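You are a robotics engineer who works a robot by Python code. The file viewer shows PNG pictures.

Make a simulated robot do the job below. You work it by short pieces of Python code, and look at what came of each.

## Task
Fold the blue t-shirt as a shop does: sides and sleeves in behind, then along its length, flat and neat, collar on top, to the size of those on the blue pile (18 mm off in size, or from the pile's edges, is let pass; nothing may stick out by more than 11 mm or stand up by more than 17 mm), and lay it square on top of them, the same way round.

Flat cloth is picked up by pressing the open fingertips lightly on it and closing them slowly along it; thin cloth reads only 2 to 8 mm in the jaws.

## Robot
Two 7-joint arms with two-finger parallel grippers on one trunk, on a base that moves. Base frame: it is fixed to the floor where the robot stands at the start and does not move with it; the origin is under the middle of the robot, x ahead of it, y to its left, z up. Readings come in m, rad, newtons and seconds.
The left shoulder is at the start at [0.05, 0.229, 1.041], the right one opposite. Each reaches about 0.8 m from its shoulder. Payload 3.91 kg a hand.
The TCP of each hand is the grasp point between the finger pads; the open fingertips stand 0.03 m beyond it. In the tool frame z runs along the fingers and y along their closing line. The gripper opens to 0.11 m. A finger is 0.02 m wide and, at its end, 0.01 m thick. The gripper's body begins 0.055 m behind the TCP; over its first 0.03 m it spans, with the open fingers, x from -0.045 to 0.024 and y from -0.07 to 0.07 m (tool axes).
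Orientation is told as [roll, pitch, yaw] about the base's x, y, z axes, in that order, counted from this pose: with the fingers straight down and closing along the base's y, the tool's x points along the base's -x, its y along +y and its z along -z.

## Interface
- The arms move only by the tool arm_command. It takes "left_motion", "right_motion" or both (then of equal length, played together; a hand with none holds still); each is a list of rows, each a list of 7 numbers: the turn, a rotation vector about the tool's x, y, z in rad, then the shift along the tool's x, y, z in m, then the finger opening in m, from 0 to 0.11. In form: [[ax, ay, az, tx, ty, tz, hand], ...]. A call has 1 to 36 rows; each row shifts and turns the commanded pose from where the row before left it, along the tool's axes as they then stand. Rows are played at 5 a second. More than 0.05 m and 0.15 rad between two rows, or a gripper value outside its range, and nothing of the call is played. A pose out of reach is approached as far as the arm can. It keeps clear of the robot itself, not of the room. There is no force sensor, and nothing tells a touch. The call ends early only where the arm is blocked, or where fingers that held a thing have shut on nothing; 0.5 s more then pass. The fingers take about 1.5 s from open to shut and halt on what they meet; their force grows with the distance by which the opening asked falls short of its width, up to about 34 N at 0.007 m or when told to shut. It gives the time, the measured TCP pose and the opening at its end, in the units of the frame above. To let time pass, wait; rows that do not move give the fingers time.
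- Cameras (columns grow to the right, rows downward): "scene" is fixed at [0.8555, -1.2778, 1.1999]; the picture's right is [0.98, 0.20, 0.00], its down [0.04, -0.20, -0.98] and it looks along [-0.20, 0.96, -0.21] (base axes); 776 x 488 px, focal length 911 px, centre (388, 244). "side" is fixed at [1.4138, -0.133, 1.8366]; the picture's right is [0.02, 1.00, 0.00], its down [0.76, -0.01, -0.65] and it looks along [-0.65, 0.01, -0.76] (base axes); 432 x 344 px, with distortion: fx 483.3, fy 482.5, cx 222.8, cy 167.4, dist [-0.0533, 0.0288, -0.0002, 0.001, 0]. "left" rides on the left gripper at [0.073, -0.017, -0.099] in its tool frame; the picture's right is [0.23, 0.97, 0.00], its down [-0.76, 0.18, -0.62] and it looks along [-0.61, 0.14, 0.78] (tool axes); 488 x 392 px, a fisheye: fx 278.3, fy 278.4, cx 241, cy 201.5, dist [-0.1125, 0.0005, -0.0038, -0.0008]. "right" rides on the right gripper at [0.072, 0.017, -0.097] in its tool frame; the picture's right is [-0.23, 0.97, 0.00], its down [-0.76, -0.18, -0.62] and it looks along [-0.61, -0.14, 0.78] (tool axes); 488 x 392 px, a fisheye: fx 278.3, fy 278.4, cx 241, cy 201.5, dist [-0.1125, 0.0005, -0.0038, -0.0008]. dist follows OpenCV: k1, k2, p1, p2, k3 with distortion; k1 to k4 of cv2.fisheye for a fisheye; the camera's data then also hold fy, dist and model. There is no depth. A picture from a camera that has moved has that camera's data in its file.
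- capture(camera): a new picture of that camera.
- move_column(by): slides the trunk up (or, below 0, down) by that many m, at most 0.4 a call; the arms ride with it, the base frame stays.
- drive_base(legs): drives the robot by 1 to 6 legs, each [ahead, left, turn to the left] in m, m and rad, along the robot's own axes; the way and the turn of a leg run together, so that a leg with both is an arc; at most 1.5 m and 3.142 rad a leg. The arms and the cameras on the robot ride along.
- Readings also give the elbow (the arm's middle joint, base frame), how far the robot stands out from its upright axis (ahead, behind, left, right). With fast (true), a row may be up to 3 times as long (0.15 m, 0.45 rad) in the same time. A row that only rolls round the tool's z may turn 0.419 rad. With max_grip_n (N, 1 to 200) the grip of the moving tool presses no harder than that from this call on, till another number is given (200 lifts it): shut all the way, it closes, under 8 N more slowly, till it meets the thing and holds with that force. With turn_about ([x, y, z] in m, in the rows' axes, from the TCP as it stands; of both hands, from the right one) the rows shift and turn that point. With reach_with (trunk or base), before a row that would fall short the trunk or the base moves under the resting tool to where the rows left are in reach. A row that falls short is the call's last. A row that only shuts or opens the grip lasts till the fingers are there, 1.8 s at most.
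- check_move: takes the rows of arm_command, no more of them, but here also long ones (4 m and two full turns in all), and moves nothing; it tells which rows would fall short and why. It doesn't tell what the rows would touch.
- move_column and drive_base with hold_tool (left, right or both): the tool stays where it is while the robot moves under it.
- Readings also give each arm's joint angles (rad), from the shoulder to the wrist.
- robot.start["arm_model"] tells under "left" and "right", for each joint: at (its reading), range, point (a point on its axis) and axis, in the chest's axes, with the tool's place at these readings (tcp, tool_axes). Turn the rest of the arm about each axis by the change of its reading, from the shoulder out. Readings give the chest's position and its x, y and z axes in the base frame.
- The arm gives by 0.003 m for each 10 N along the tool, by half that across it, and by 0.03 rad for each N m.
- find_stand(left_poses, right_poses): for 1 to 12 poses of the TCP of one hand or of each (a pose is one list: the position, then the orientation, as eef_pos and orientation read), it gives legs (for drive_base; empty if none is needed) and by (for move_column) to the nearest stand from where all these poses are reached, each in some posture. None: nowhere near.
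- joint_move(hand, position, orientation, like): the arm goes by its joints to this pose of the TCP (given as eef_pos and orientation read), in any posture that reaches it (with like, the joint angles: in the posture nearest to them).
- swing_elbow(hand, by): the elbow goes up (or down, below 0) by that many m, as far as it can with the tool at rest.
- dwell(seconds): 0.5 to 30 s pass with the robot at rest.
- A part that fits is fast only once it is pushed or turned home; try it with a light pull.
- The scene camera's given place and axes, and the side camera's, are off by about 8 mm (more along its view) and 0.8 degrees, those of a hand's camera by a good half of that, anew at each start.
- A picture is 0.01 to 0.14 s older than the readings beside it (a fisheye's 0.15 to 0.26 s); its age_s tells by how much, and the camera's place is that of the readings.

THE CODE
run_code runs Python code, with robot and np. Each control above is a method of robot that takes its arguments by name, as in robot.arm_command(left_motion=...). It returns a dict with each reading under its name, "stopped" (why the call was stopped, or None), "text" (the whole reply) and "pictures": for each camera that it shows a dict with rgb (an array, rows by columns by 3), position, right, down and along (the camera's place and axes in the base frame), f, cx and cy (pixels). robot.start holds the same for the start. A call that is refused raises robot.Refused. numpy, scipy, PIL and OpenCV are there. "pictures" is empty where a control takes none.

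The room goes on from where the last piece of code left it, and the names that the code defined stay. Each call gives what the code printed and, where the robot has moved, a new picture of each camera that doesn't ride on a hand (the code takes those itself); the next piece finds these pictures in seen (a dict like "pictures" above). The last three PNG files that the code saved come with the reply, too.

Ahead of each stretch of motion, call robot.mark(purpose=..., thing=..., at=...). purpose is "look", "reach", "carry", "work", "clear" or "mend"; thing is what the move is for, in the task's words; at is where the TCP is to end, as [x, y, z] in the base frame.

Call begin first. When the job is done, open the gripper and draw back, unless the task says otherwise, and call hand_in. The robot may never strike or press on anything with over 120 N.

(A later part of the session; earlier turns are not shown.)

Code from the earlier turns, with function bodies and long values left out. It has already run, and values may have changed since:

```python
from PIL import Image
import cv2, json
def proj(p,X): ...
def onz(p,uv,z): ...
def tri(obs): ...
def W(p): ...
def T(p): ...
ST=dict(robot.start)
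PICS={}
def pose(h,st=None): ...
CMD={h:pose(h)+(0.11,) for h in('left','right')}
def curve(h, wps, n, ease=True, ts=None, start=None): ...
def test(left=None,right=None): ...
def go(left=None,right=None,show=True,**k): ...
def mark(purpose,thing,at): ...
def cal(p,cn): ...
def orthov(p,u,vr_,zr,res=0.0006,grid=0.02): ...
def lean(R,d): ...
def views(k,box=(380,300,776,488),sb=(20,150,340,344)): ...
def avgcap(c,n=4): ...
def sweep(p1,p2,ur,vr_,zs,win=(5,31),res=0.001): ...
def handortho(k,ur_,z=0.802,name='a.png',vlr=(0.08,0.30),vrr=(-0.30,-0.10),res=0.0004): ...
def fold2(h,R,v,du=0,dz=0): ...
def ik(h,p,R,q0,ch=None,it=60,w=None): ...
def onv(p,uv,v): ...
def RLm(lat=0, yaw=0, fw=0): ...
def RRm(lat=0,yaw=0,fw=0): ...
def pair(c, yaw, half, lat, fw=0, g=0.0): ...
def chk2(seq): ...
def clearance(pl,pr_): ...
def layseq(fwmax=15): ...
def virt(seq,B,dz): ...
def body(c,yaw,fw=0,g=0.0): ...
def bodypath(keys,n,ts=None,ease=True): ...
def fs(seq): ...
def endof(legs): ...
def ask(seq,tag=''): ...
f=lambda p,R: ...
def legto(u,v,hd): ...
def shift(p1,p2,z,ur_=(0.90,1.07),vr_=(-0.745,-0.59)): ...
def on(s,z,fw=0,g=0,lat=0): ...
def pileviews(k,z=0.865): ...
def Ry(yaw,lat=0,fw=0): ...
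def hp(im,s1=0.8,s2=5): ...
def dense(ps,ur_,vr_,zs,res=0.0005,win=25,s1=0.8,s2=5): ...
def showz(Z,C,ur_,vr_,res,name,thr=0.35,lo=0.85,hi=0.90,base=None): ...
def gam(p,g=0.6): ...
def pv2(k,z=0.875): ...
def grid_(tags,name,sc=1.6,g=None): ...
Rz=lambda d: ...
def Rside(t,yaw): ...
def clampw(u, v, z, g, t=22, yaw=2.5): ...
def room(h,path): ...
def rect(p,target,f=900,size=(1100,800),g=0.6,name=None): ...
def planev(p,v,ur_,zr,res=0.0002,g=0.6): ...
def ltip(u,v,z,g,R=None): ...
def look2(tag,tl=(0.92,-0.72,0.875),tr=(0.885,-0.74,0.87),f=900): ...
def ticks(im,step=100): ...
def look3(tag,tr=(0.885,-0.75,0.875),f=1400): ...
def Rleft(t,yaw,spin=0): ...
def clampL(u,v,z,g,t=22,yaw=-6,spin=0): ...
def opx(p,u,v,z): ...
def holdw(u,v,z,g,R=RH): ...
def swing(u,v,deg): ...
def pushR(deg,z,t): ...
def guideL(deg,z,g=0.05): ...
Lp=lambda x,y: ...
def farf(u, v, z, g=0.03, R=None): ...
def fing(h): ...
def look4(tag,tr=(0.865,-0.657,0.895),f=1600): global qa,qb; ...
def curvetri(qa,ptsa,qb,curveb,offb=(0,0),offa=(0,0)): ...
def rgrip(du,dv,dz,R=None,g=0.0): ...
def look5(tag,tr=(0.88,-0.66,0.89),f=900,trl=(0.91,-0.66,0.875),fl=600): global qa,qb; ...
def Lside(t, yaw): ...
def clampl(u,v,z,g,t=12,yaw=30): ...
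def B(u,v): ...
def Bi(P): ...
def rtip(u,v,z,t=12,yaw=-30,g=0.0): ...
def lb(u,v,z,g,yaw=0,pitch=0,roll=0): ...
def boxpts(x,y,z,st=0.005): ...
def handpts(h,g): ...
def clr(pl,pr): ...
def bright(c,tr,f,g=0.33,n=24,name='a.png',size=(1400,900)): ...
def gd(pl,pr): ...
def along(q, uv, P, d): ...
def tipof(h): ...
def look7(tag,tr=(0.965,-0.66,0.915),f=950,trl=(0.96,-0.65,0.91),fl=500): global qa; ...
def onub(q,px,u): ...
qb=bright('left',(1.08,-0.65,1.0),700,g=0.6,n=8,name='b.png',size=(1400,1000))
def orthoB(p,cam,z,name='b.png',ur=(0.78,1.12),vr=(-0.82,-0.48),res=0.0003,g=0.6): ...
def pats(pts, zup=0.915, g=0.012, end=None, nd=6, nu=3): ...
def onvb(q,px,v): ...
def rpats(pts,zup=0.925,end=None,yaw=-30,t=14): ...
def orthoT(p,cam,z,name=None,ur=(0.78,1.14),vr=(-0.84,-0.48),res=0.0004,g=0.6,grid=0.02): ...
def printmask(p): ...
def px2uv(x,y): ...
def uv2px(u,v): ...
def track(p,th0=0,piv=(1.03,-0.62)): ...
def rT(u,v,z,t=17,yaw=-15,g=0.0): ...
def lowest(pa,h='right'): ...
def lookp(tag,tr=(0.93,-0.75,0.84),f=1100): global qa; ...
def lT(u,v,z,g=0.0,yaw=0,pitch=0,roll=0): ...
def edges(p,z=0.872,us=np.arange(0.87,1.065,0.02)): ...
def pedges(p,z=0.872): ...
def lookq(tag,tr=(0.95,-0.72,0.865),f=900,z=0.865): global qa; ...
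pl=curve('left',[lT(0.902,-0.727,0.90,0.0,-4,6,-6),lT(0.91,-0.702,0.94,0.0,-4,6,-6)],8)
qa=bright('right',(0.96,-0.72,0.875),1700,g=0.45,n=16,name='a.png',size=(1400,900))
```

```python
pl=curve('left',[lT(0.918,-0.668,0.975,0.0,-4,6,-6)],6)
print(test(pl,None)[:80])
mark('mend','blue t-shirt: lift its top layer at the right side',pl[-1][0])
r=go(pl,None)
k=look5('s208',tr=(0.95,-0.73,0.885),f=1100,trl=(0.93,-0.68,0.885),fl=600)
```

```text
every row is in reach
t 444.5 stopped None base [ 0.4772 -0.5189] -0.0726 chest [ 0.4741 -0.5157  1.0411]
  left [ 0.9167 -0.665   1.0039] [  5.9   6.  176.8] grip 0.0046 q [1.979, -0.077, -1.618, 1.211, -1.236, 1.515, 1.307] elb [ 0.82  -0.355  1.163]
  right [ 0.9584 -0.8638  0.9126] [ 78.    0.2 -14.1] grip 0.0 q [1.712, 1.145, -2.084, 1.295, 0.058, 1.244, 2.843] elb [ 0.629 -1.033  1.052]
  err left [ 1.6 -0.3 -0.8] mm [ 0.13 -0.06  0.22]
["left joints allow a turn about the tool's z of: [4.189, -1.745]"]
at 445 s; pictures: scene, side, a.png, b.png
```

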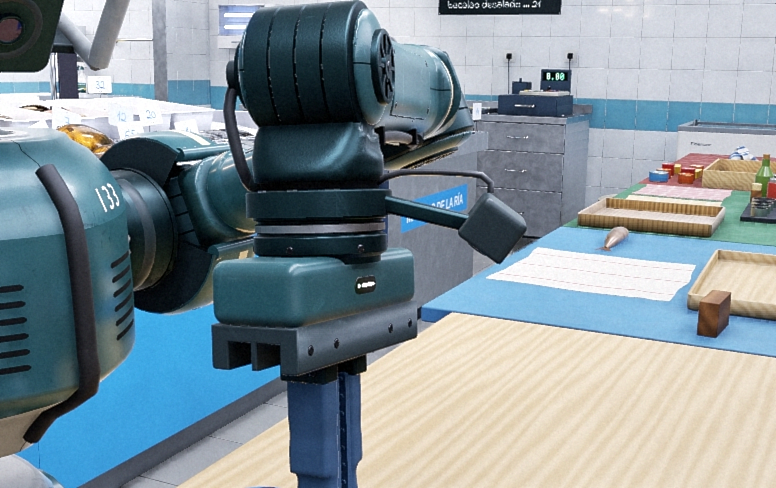

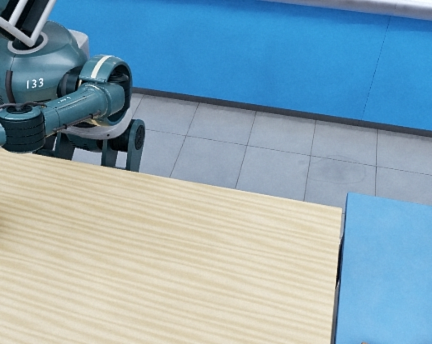

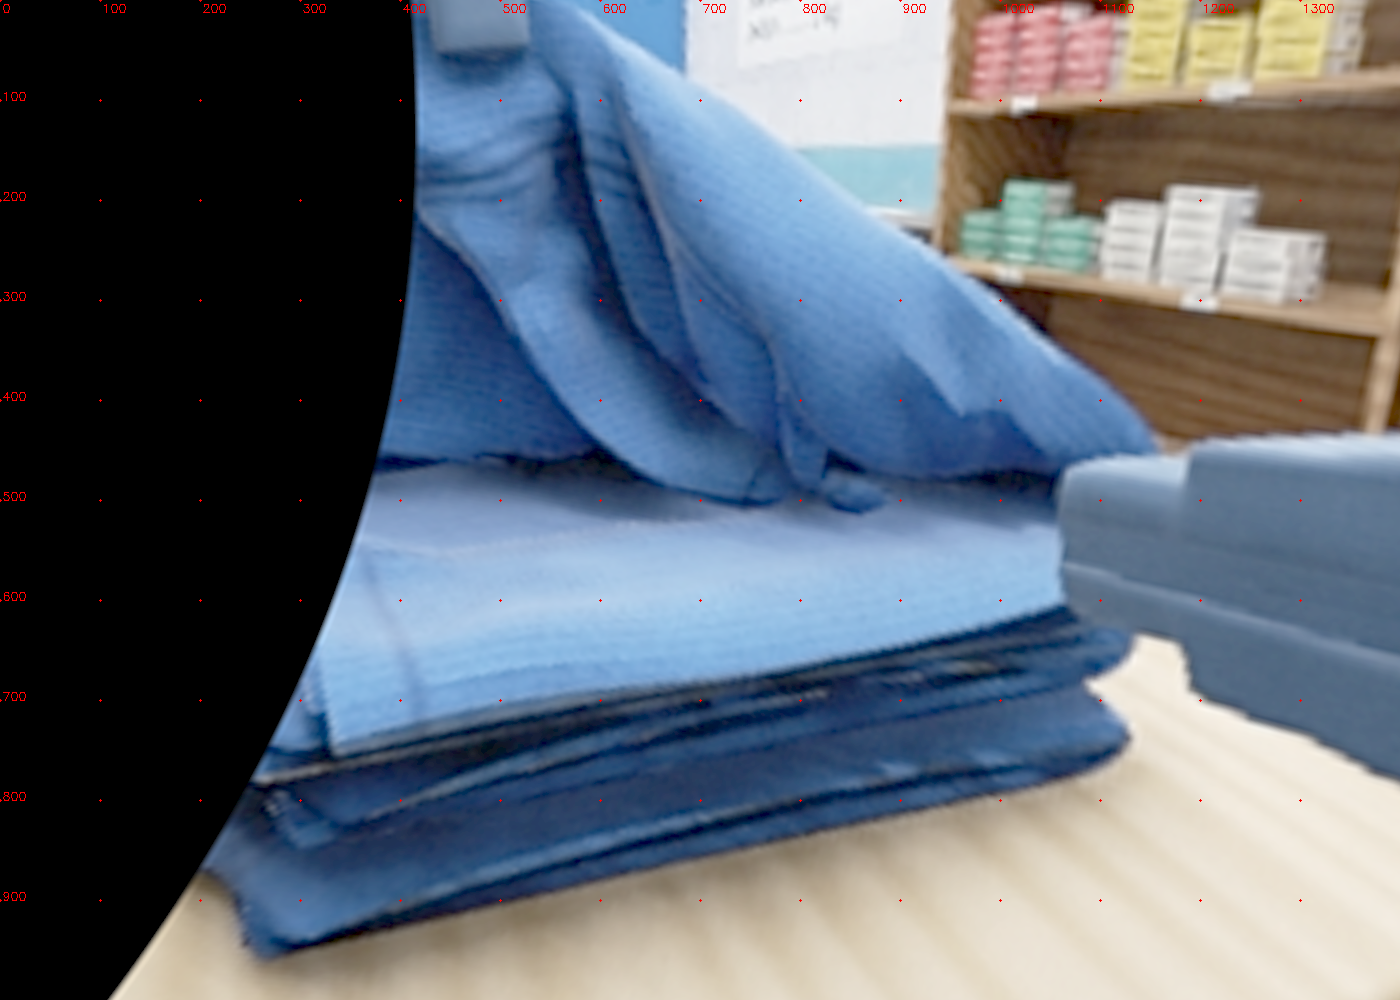

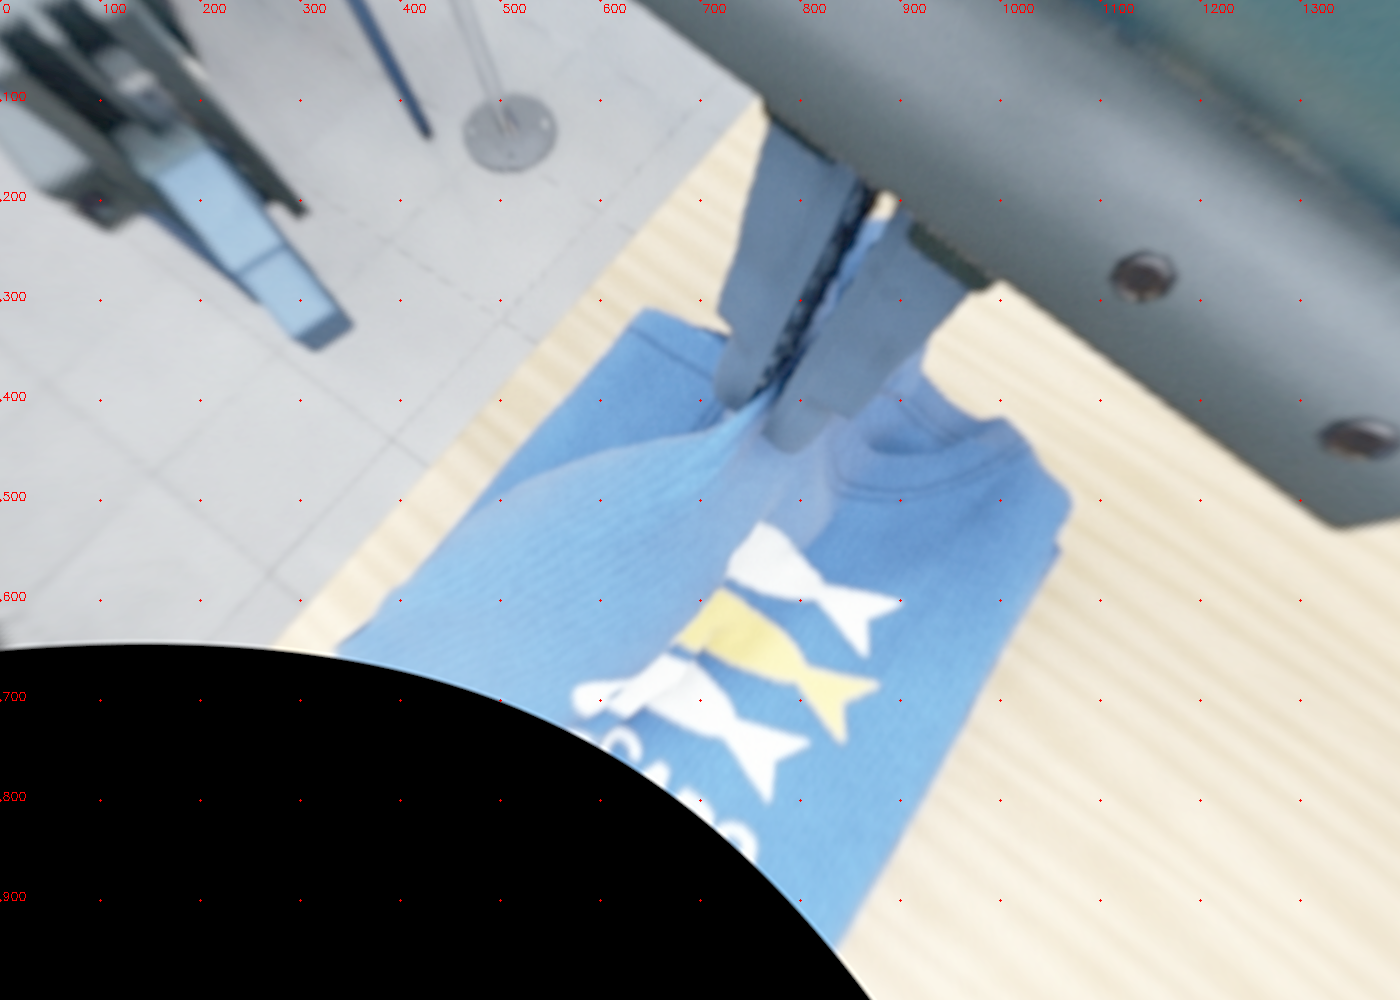

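```python
for nm,px in dict(cuff1=(750,505),cuff2=(860,511),in4=(700,520),in5=(770,513),sl=(620,465),deep=(480,462)).items():
    print(nm,[T(onz(qa,px,z)).round(3).ravel()[:2] for z in (0.862,0.868,0.874)])
pr=curve('right',[rT(0.958,-0.745,0.897,20,-12),rT(0.955,-0.712,0.889,22,-12),rT(0.955,-0.708,0.878,22,-12)],11)
print(test(None,pr)[:80]);print(lowest(pr));print(clr([CMD['left']]*len(pr),pr))
```

```text
cuff1 [array([ 0.991, -0.672]), array([ 0.982, -0.689]), array([ 0.974, -0.706])]
cuff2 [array([ 1.016, -0.689]), array([ 1.006, -0.705]), array([ 0.996, -0.721])]
in4 [array([ 0.972, -0.679]), array([ 0.965, -0.696]), array([ 0.958, -0.712])]
in5 [array([ 0.993, -0.681]), array([ 0.984, -0.698]), array([ 0.975, -0.714])]
sl [array([ 0.971, -0.617]), array([ 0.964, -0.638]), array([ 0.957, -0.658])]
deep [array([ 0.931, -0.596]), array([ 0.926, -0.618]), array([ 0.922, -0.639])]
every row is in reach
[0.895, 0.894, 0.889, 0.889, 0.888, 0.887, 0.886, 0.86, 0.857, 0.851, 0.845]
[0.162, 0.151, 0.138, 0.126, 0.115, 0.105, 0.096, 0.085, 0.077, 0.072, 0.072]
at 445 s; pictures: scene, side
```

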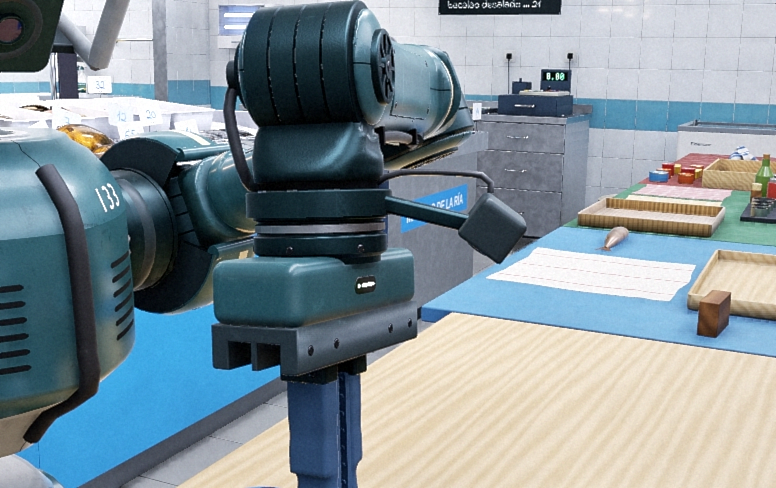

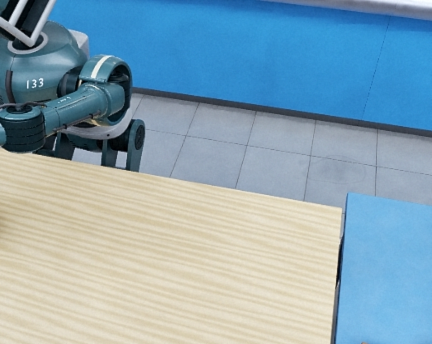

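```python
for t in (22,26,30):
    a=rT(0.955,-0.708,0.878,t,-12);P=a[0]+handpts('right',0.0)@a[1].T
    print(t,[(round(v,3),round(float(P[(abs(P[:,1]-v)<0.005),2].min()),3)) for v in np.arange(-0.71,-0.83,-0.01) if (abs(P[:,1]-v)<0.005).any()])
    print(test(None,curve('right',[rT(0.958,-0.745,0.897,t-2,-12),a,rT(0.955,-0.685,0.878,t,-12)],11))[:60])
```

```text
22 [(np.float64(-0.71), 0.869), (np.float64(-0.72), 0.871), (np.float64(-0.73), 0.868), (np.float64(-0.74), 0.868), (np.float64(-0.75), 0.872), (np.float64(-0.76), 0.876), (np.float64(-0.77), 0.879), (np.float64(-0.78), 0.883), (np.float64(-0.79), 0.874), (np.float64(-0.8), 0.845), (np.float64(-0.81), 0.845), (np.float64(-0.82), 0.845)]
every row is in reach
26 [(np.float64(-0.71), 0.869), (np.float64(-0.72), 0.871), (np.float64(-0.73), 0.87), (np.float64(-0.74), 0.87), (np.float64(-0.75), 0.874), (np.float64(-0.76), 0.879), (np.float64(-0.77), 0.883), (np.float64(-0.78), 0.888), (np.float64(-0.79), 0.88), (np.float64(-0.8), 0.866), (np.float64(-0.81), 0.852), (np.float64(-0.82), 0.852)]
every row is in reach
30 [(np.float64(-0.71), 0.869), (np.float64(-0.72), 0.872), (np.float64(-0.73), 0.872), (np.float64(-0.74), 0.872), (np.float64(-0.75), 0.877), (np.float64(-0.76), 0.882), (np.float64(-0.77), 0.887), (np.float64(-0.78), 0.895), (np.float64(-0.79), 0.887), (np.float64(-0.8), 0.873), (np.float64(-0.81), 0.86), (np.float64(-0.82), 0.86)]
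every row is in reach
at 445 s; pictures: scene, side
```

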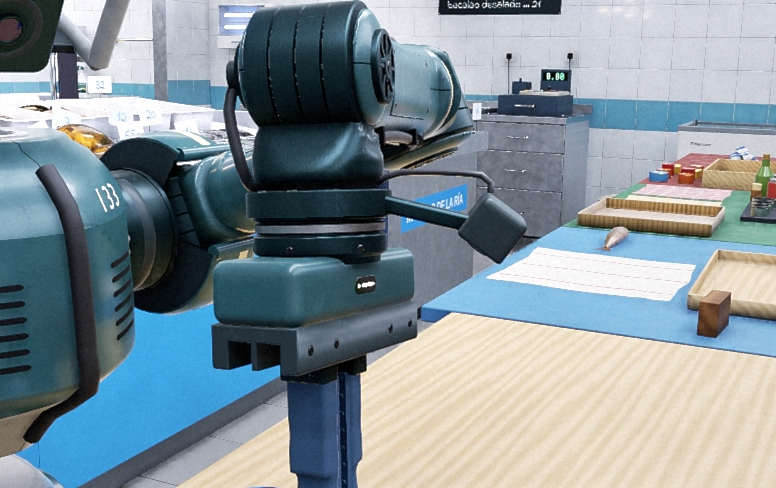

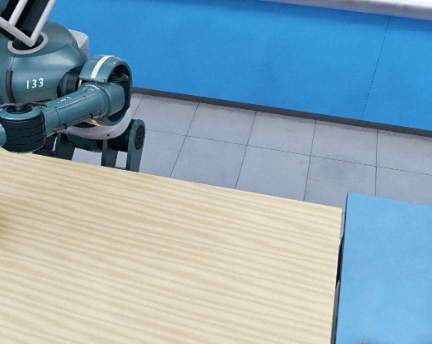

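```python
pr=curve('right',[rT(0.958,-0.745,0.897,23,-12),rT(0.955,-0.711,0.888,26,-12),rT(0.955,-0.706,0.8765,26,-12)],11)
print(test(None,pr)[:80]);print(lowest(pr));print(clr([CMD['left']]*len(pr),pr))
mark('mend','blue t-shirt: draw its right side flap in',pr[-1][0])
r=go(None,pr)
k=look5('s209',tr=(0.95,-0.73,0.875),f=900,trl=(0.93,-0.72,0.875),fl=700)
print(tipof('right'))
```

```text
every row is in reach
[0.895, 0.894, 0.889, 0.889, 0.889, 0.888, 0.887, 0.866, 0.864, 0.857, 0.851]
[0.162, 0.151, 0.138, 0.126, 0.115, 0.104, 0.094, 0.083, 0.069, 0.063, 0.063]
t 447.4 stopped None base [ 0.4772 -0.5189] -0.0726 chest [ 0.4741 -0.5158  1.0415]
  left [ 0.9167 -0.6653  1.0035] [  5.9   6.  176.9] grip 0.0046 q [1.979, -0.077, -1.62, 1.211, -1.237, 1.515, 1.307] elb [ 0.82  -0.356  1.163]
  right [ 0.9494 -0.7328  0.8901] [ 64.    0.  -11.7] grip 0.0 q [1.929, 0.993, -2.286, 1.663, -0.065, 0.791, 2.985] elb [ 0.663 -1.012  1.093]
  err right [ 0.  -0.4  0.4] mm [-0.    0.    0.33]
["right joints allow a turn about the tool's z of: [0.175, -6.283]"]
[ 0.95488506 -0.70638881  0.87694858]
at 447 s; pictures: scene, side, a.png, b.png
```

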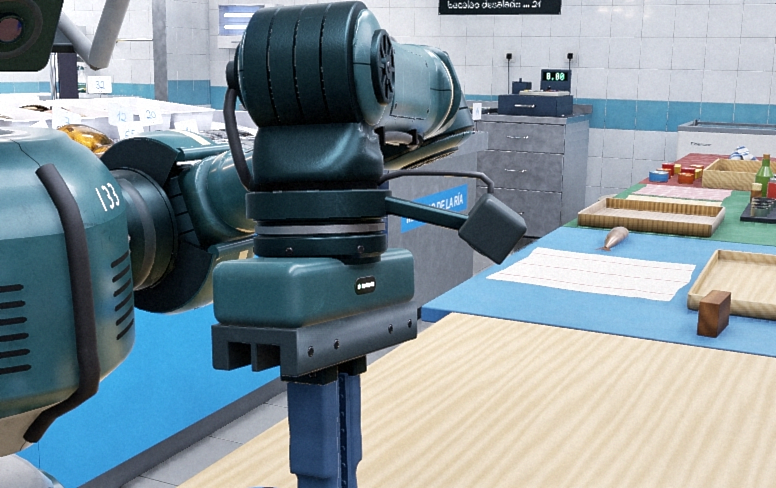

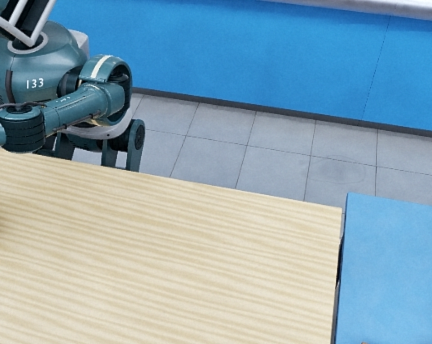

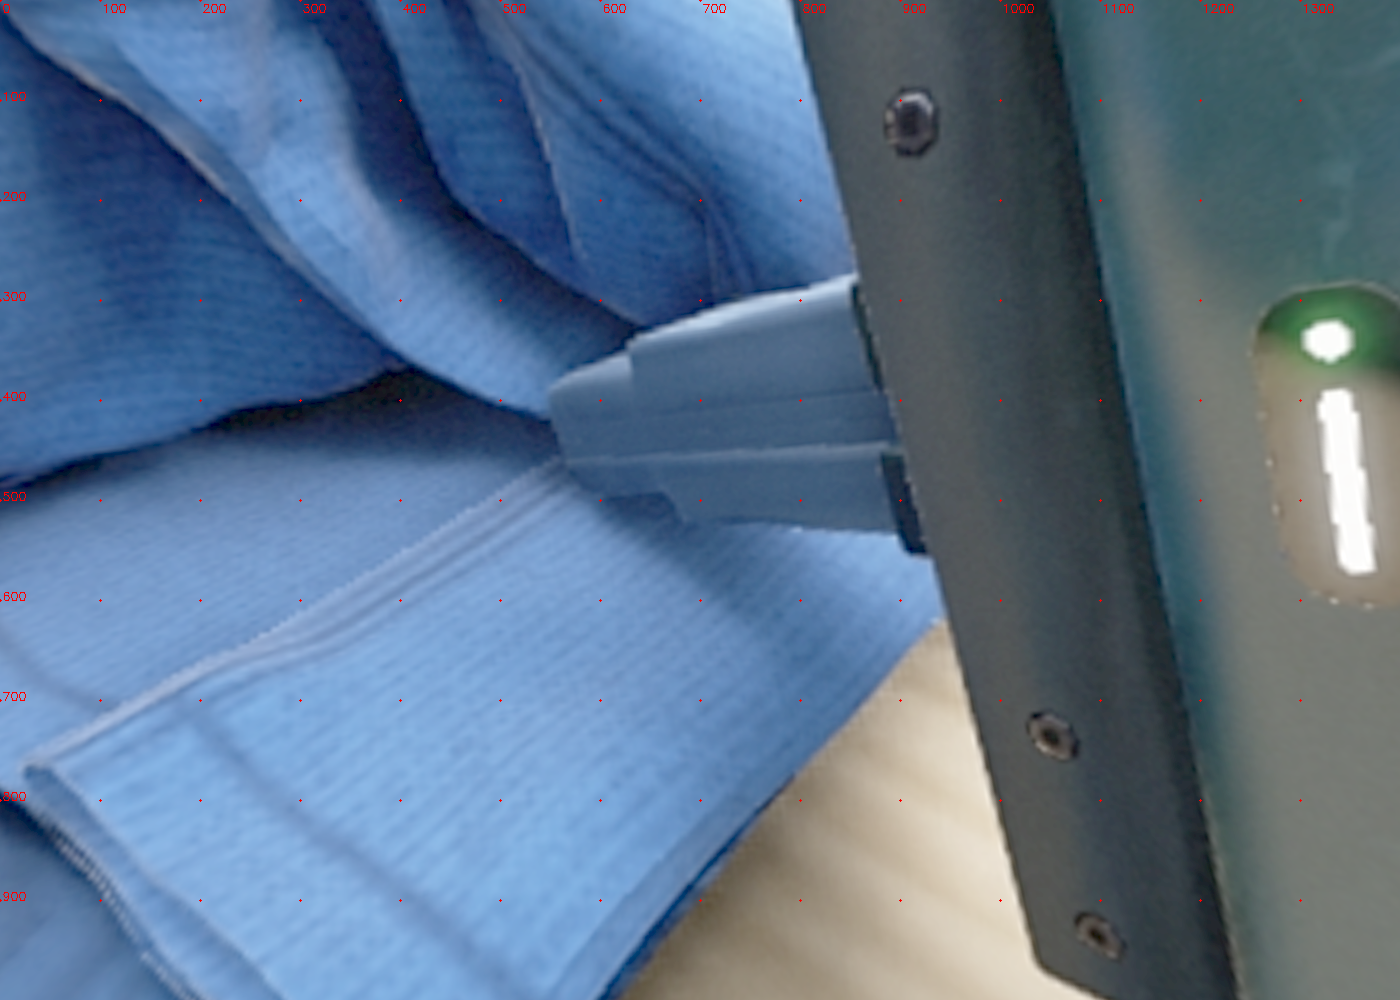

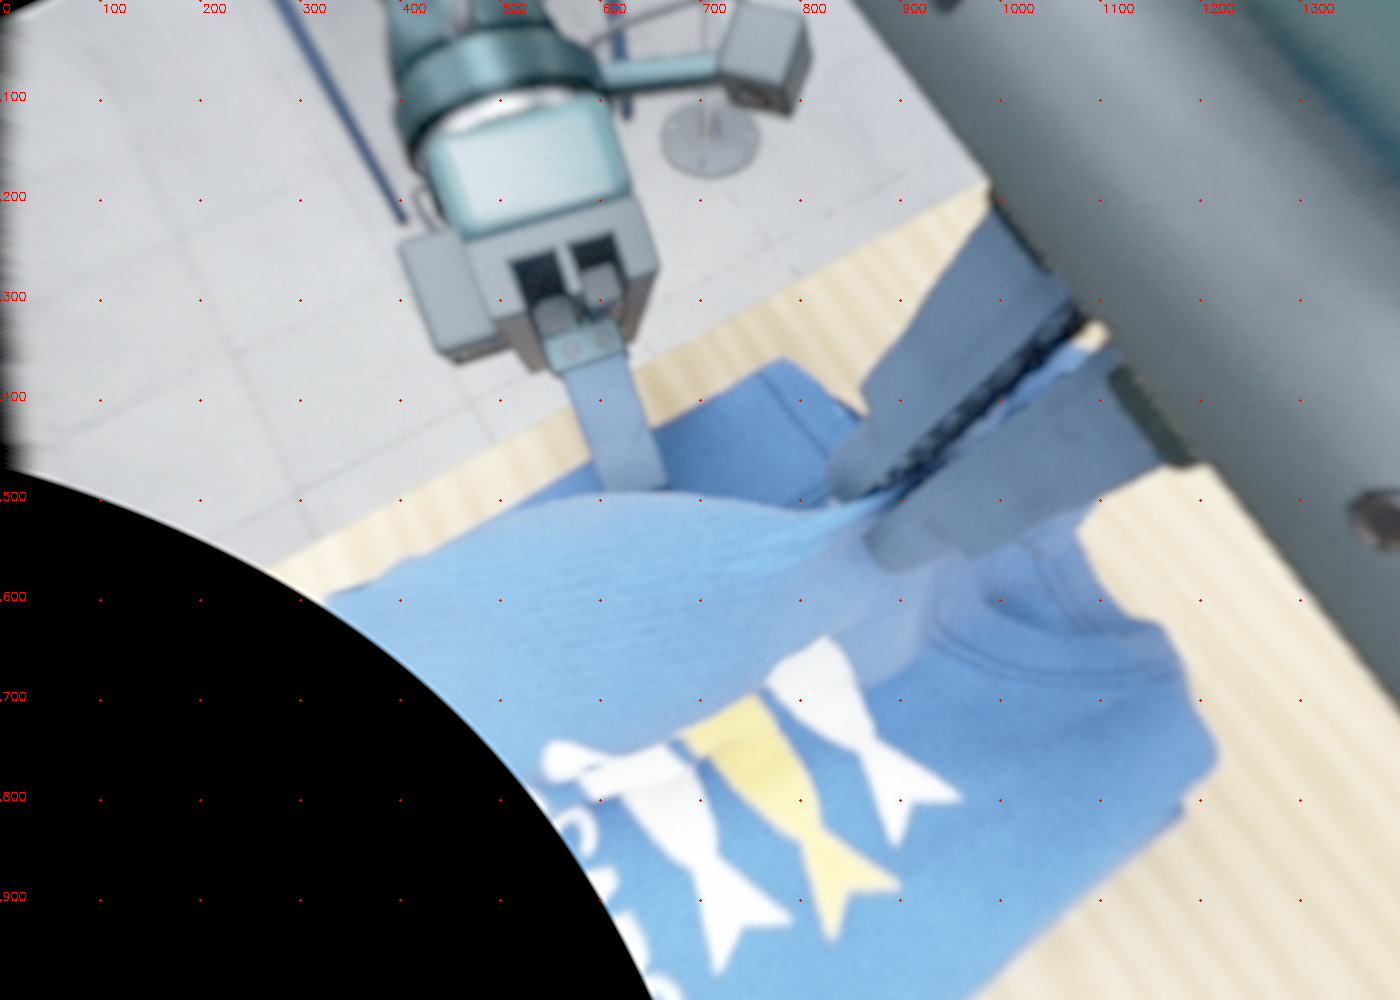

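```python
def flapm(q,pts,z):
    print([T(onz(q,p,z)).round(3).ravel()[:2].tolist() for p in pts])
flapm(qa,[(25,765),(260,635),(560,455)],0.866)
flapm(qa,[(610,990),(790,780),(940,620)],0.860)
qa0=qa;qb0=qb
c0=orthoT(k['left'],'left',0.861,name='c0.png',ur=(0.80,1.10),vr=(-0.82,-0.52),res=0.00027,grid=0.01,g=0.7)
pr=curve('right',[rT(0.955,-0.694,0.876,26,-12)],4)
r=go(None,pr)
k=look5('s210',tr=(0.95,-0.73,0.875),f=900,trl=(0.93,-0.72,0.875),fl=700)
c1=orthoT(k['left'],'left',0.861,name='c.png',ur=(0.80,1.10),vr=(-0.82,-0.52),res=0.00027,grid=0.01,g=0.7)
A=Image.open('c0.png');B=Image.open('c.png');Wd=Image.new('RGB',(A.width*2,A.height));Wd.paste(A,(0,0));Wd.paste(B,(A.width,0));Wd.save('d.png')
Image.open('a.png').save('a.png')
print(tipof('right'))
```

```text
[[0.865, -0.689], [0.895, -0.691], [0.957, -0.692]]
[[0.889, -0.763], [0.923, -0.764], [0.963, -0.767]]
t 448.6 stopped None base [ 0.4772 -0.5189] -0.0726 chest [ 0.4741 -0.5158  1.0415]
  left [ 0.9168 -0.6652  1.0034] [  5.9   6.  176.9] grip 0.0046 q [1.979, -0.077, -1.62, 1.211, -1.237, 1.515, 1.307] elb [ 0.82  -0.356  1.163]
  right [ 0.9497 -0.7208  0.8901] [ 64.    0.  -11.8] grip 0.0 q [1.923, 0.976, -2.278, 1.681, -0.059, 0.757, 2.99] elb [ 0.667 -1.009  1.094]
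  err right [ 0.3 -0.4  0.9] mm [-0.    0.    0.22]
["right joints allow a turn about the tool's z of: [0.175, -6.283]"]
[ 0.9552233  -0.69439608  0.87694858]
at 449 s; pictures: scene, side, b.png, c.png, a.png
```

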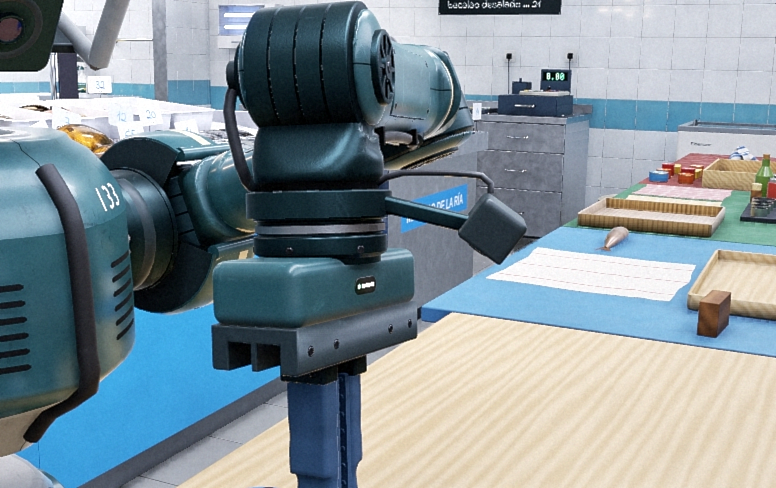

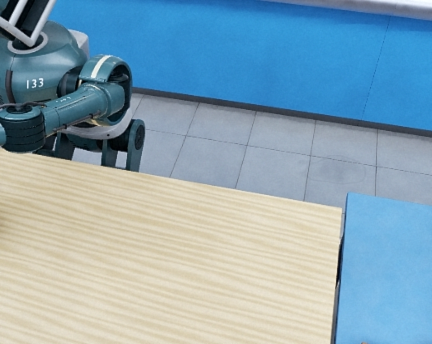

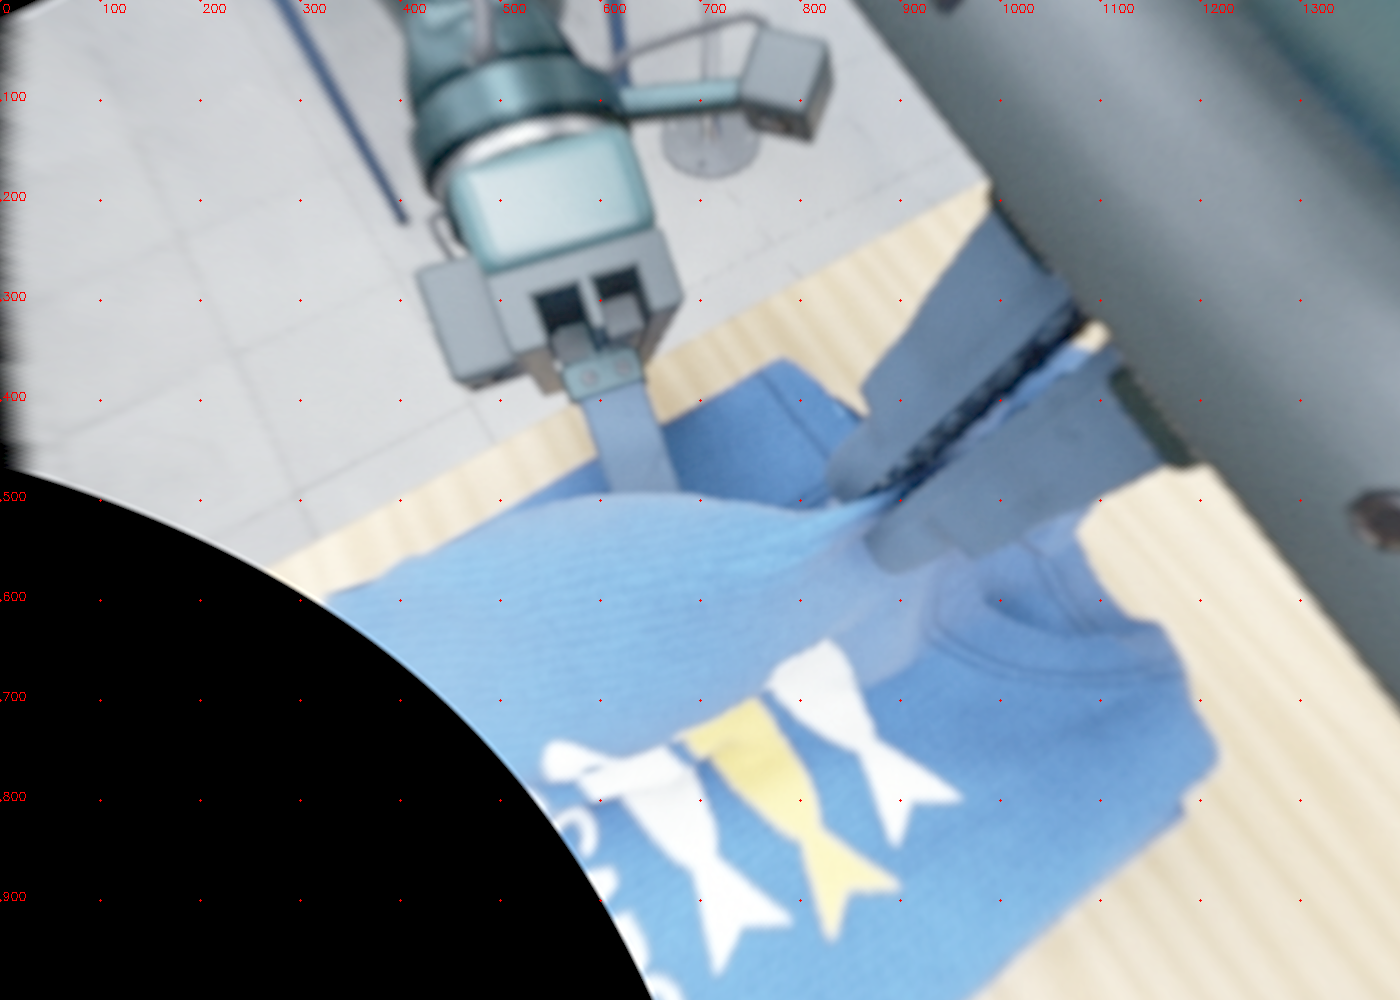

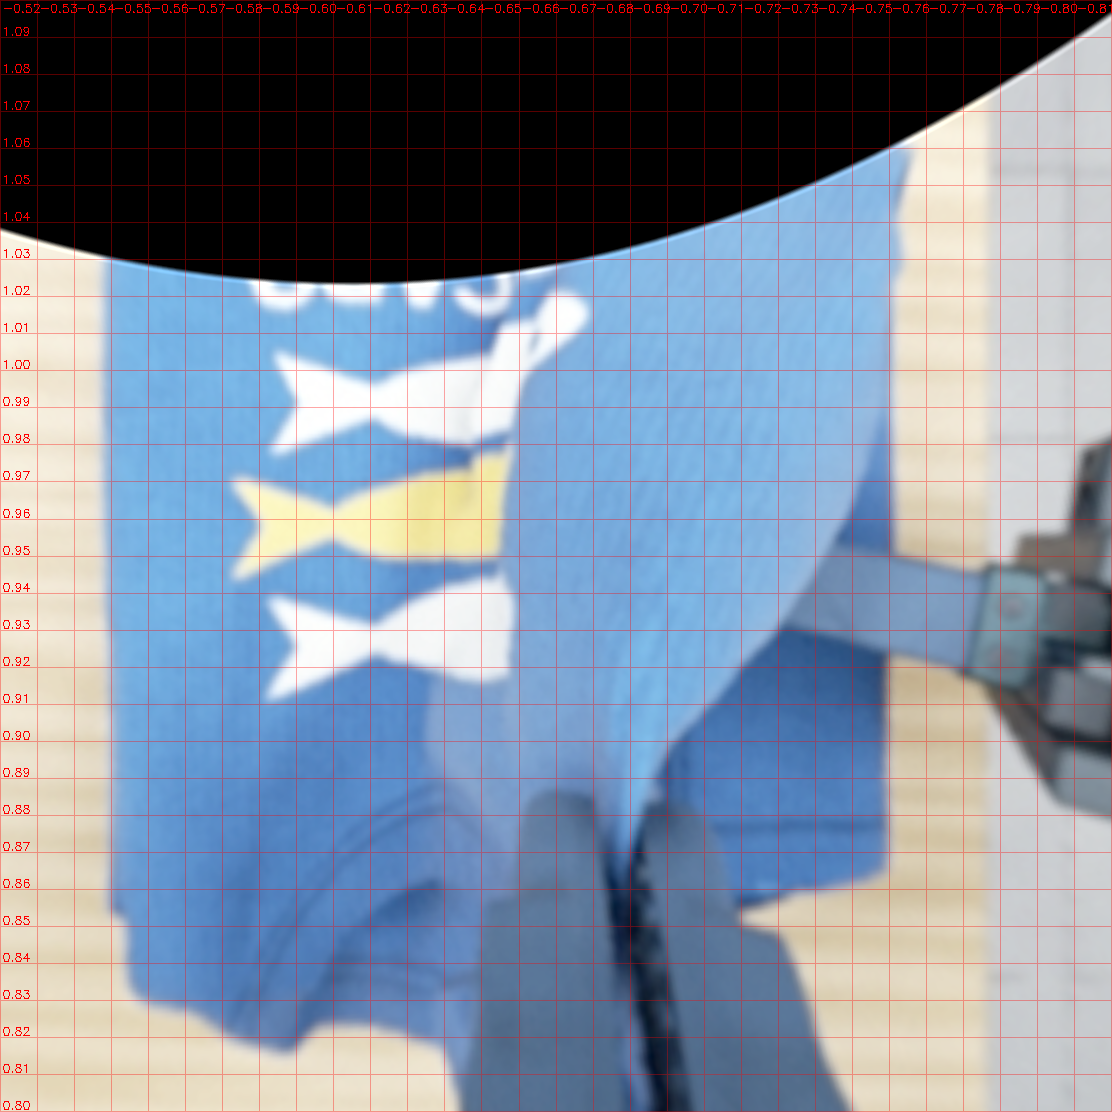

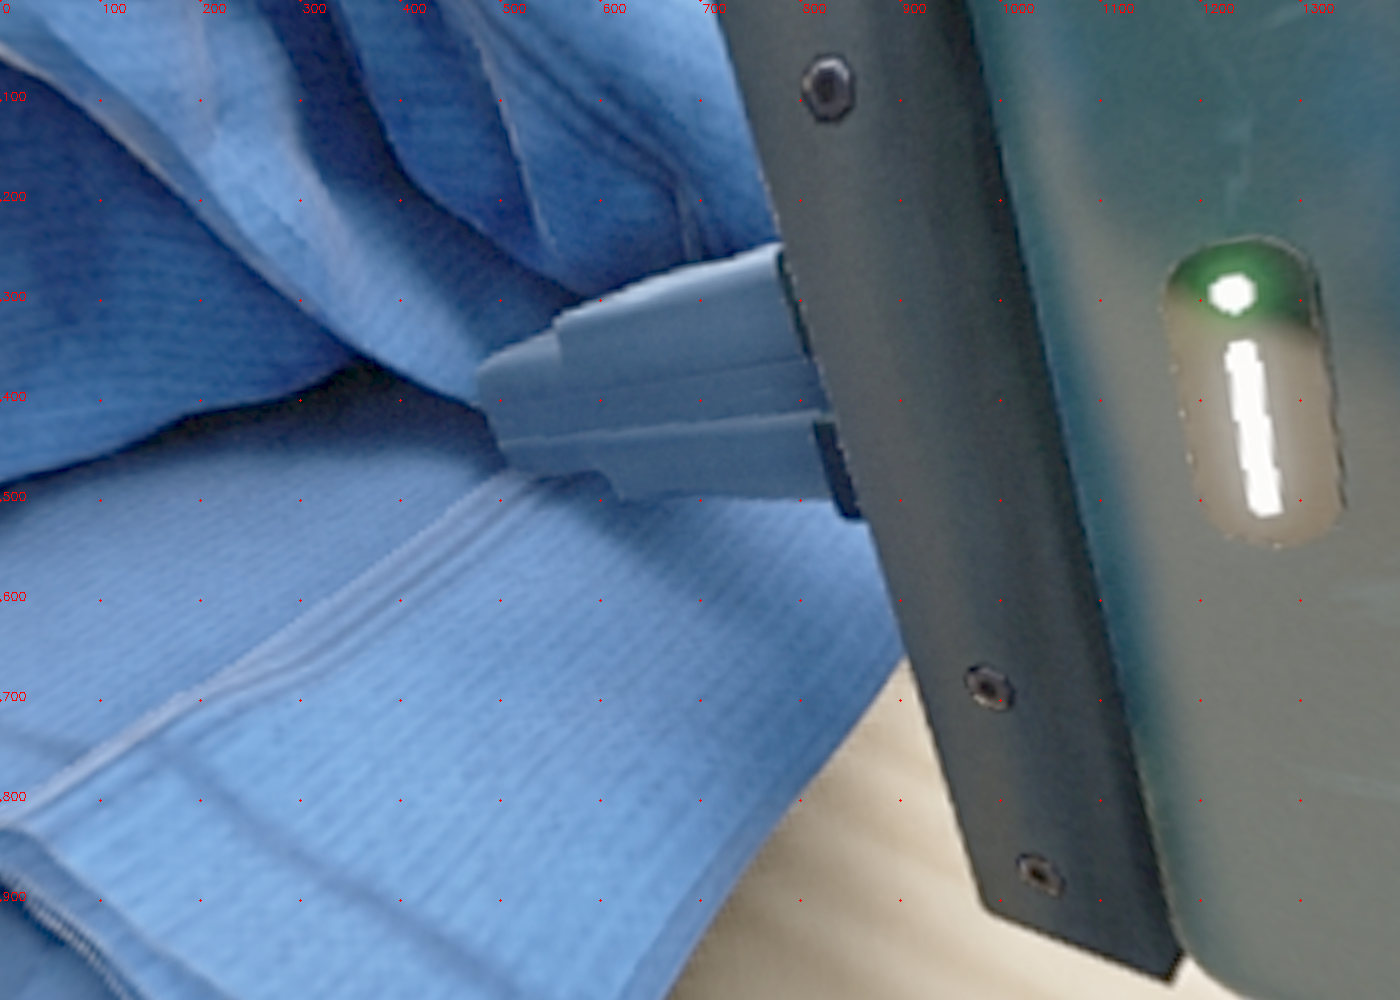

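```python
q208=PICS['s208']['qa'] if 'qa' in PICS['s208'] else None
print(PICS['s208'].keys())
flapm(qa,[(10,815),(200,685),(500,475)],0.866)
flapm(qa,[(670,995),(790,805),(905,660)],0.860)
q8=rect(cal(PICS['s208']['right'],'right'),(0.88,-0.70,0.865),f=2200,size=(1400,900),g=0.5);Image.fromarray(ticks(q8['rgb'])).save('a.png')
q9=rect(cal(PICS['s209']['right'],'right'),(0.89,-0.71,0.865),f=900,size=(1400,900),g=0.5);Image.fromarray(ticks(q9['rgb'])).save('b.png')
```

```text
dict_keys(['st', 'left', 'right', 'qa', 'qb'])
[[0.868, -0.688], [0.891, -0.689], [0.949, -0.69]]
[[0.892, -0.761], [0.919, -0.762], [0.949, -0.765]]
at 449 s; pictures: a.png, b.png
```

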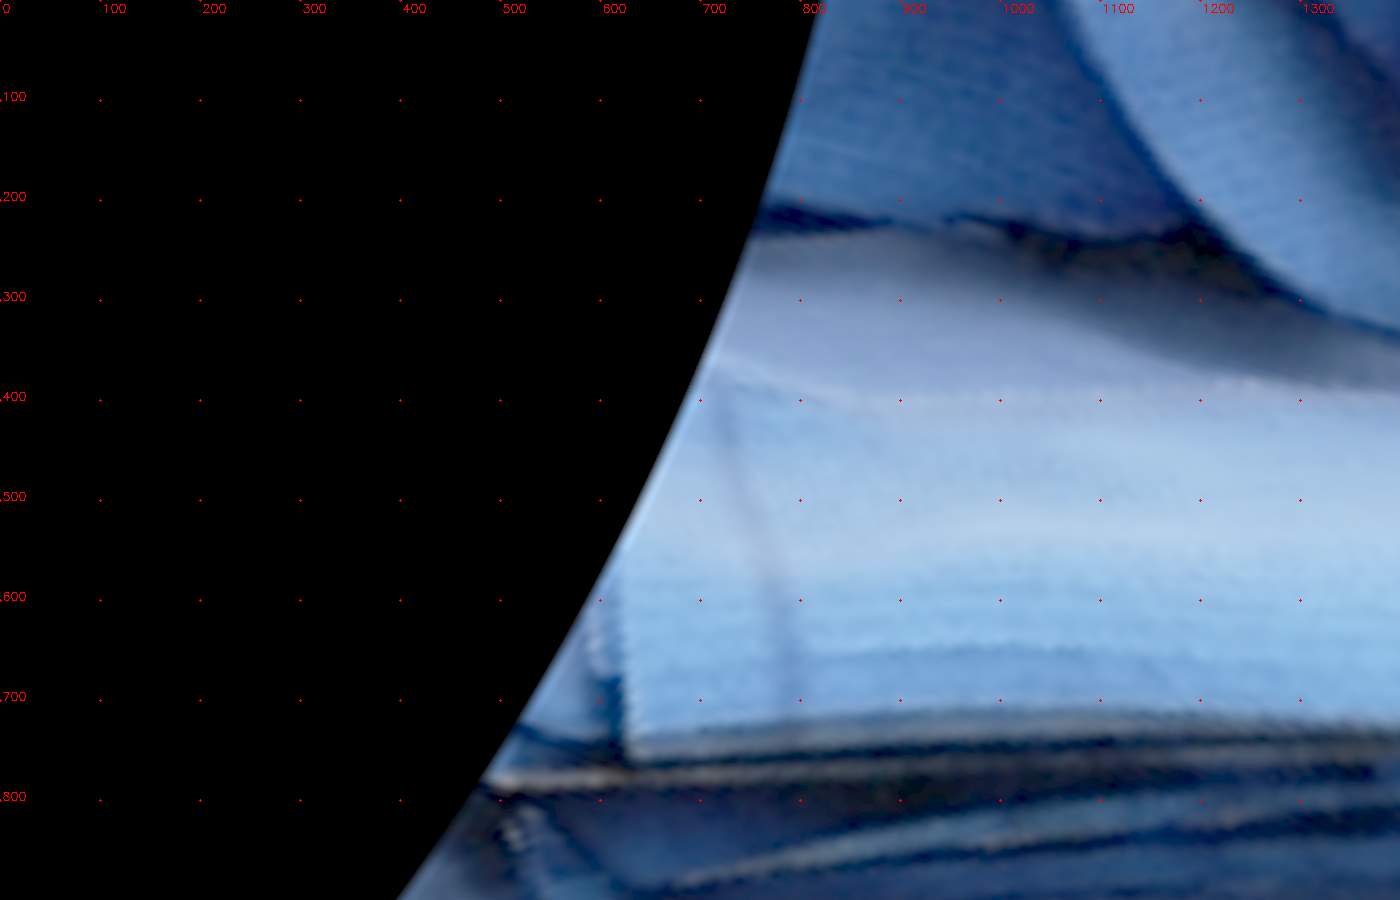

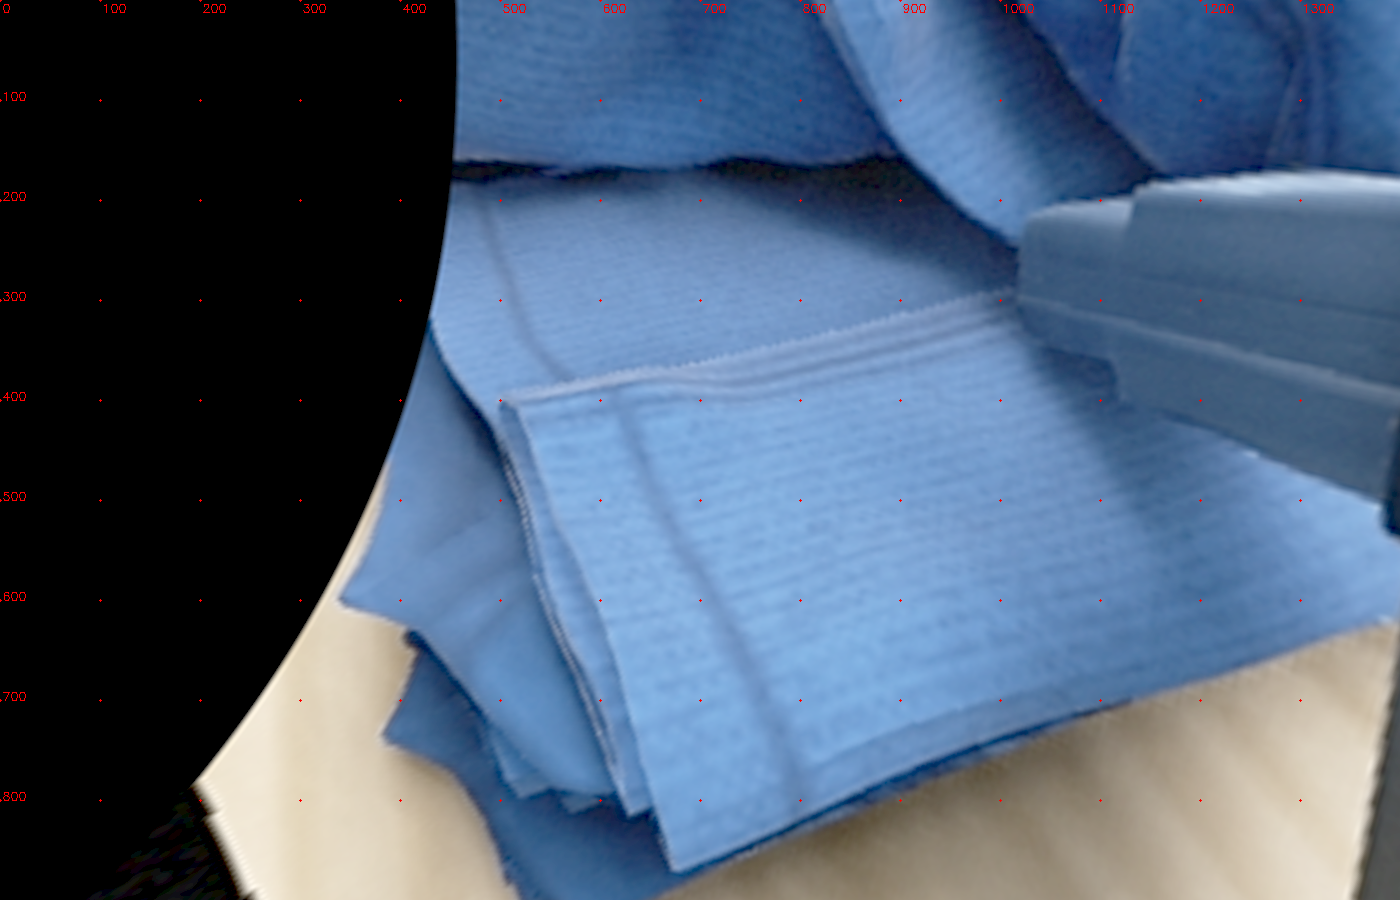

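```python
for nm,a,b in [('stitch/seam',(720,375),(618,393)),('corner',(630,757),(672,868)),('stitch/fold',(792,738),(800,815)),('inner corner',(600,680),(635,812))]:
    X,e=tri([(q8,np.array(a,float)),(q9,np.array(b,float))]);print(nm,T(X).round(4),e)
# seam line: intersect rays of q9 with surface swept by q8's seam line
s8=np.array([(720,368),(800,392),(900,402),(1000,400),(1100,397),(1200,388),(1300,387),(1390,390)],float)
for p9 in [(620,378),(700,365),(800,340),(900,312),(1000,290)]:
    best=None
    for z in np.arange(0.855,0.88,0.0002):
        X=onz(q9,p9,z).ravel();uv=proj(q8,X).ravel();d=abs(uv[1]-np.interp(uv[0],s8[:,0],s8[:,1]))
        if best is None or d<best[0]:best=(d,T(X).round(4))
    print(p9,best)
# finger tip's lower corner seen by the right camera
for px in [(1022,300),(1030,340),(1115,360),(1120,398)]: print(px,T(onz(q9,px,0.868)).round(3))
```

```text
stitch/seam [ 0.8807 -0.7053  0.8756] [array([-9.6,  3.2]), array([ 7.3, -3.7])]
corner [ 0.8673 -0.7622  0.859 ] [array([-8.1,  1.3]), array([ 6.6, -3. ])]
stitch/fold [ 0.882  -0.7624  0.8602] [array([-8.8,  2.6]), array([ 6.9, -3.7])]
inner corner [ 0.865  -0.7577  0.8646] [array([-7.3,  1. ]), array([ 6.1, -2.7])]
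(620, 378) (np.float64(0.0722201853052411), array([ 0.8806, -0.7034,  0.8762]))
(700, 365) (np.float64(0.04719085003961254), array([ 0.8946, -0.6982,  0.8708]))
(800, 340) (np.float64(0.3384882595230465), array([ 0.9133, -0.6948,  0.8682]))
(900, 312) (np.float64(0.28130271895764736), array([ 0.9326, -0.6935,  0.868 ]))
(1000, 290) (np.float64(0.0744847671186335), array([ 0.9513, -0.695 ,  0.8688]))
(1022, 300) [[ 0.954 -0.698  0.868]]
(1030, 340) [[ 0.948 -0.708  0.868]]
(1115, 360) [[ 0.957 -0.717  0.868]]
(1120, 398) [[ 0.952 -0.725  0.868]]
at 449 s; pictures: none, as the robot has not moved
```

```python
ims=[]
for tag in ('s208','s209','s210'):
    p=PICS[tag]['right'];im=np.clip(p['rgb'],0,255).astype(np.uint8)
    cp=cal(p,'right');st=PICS[tag]['st'];pp,R=pose('right',st);uv=proj(cp,W(pp+0.02*R[:,2])).ravel();print(uv)
    x,y=int(uv[0]),int(uv[1]);c=im[y-60:y+60,x-60:x+60];c=(255*(c/255.)**0.55).astype(np.uint8)
    ims.append(cv2.resize(c,None,fx=5,fy=5,interpolation=cv2.INTER_CUBIC))
Image.fromarray(np.hstack(ims)).save('a.png')
```

```text
[234.45343279 176.46024413]
[235.04520505 176.13184063]
[235.06848037 176.12186577]
at 449 s; pictures: a.png
```

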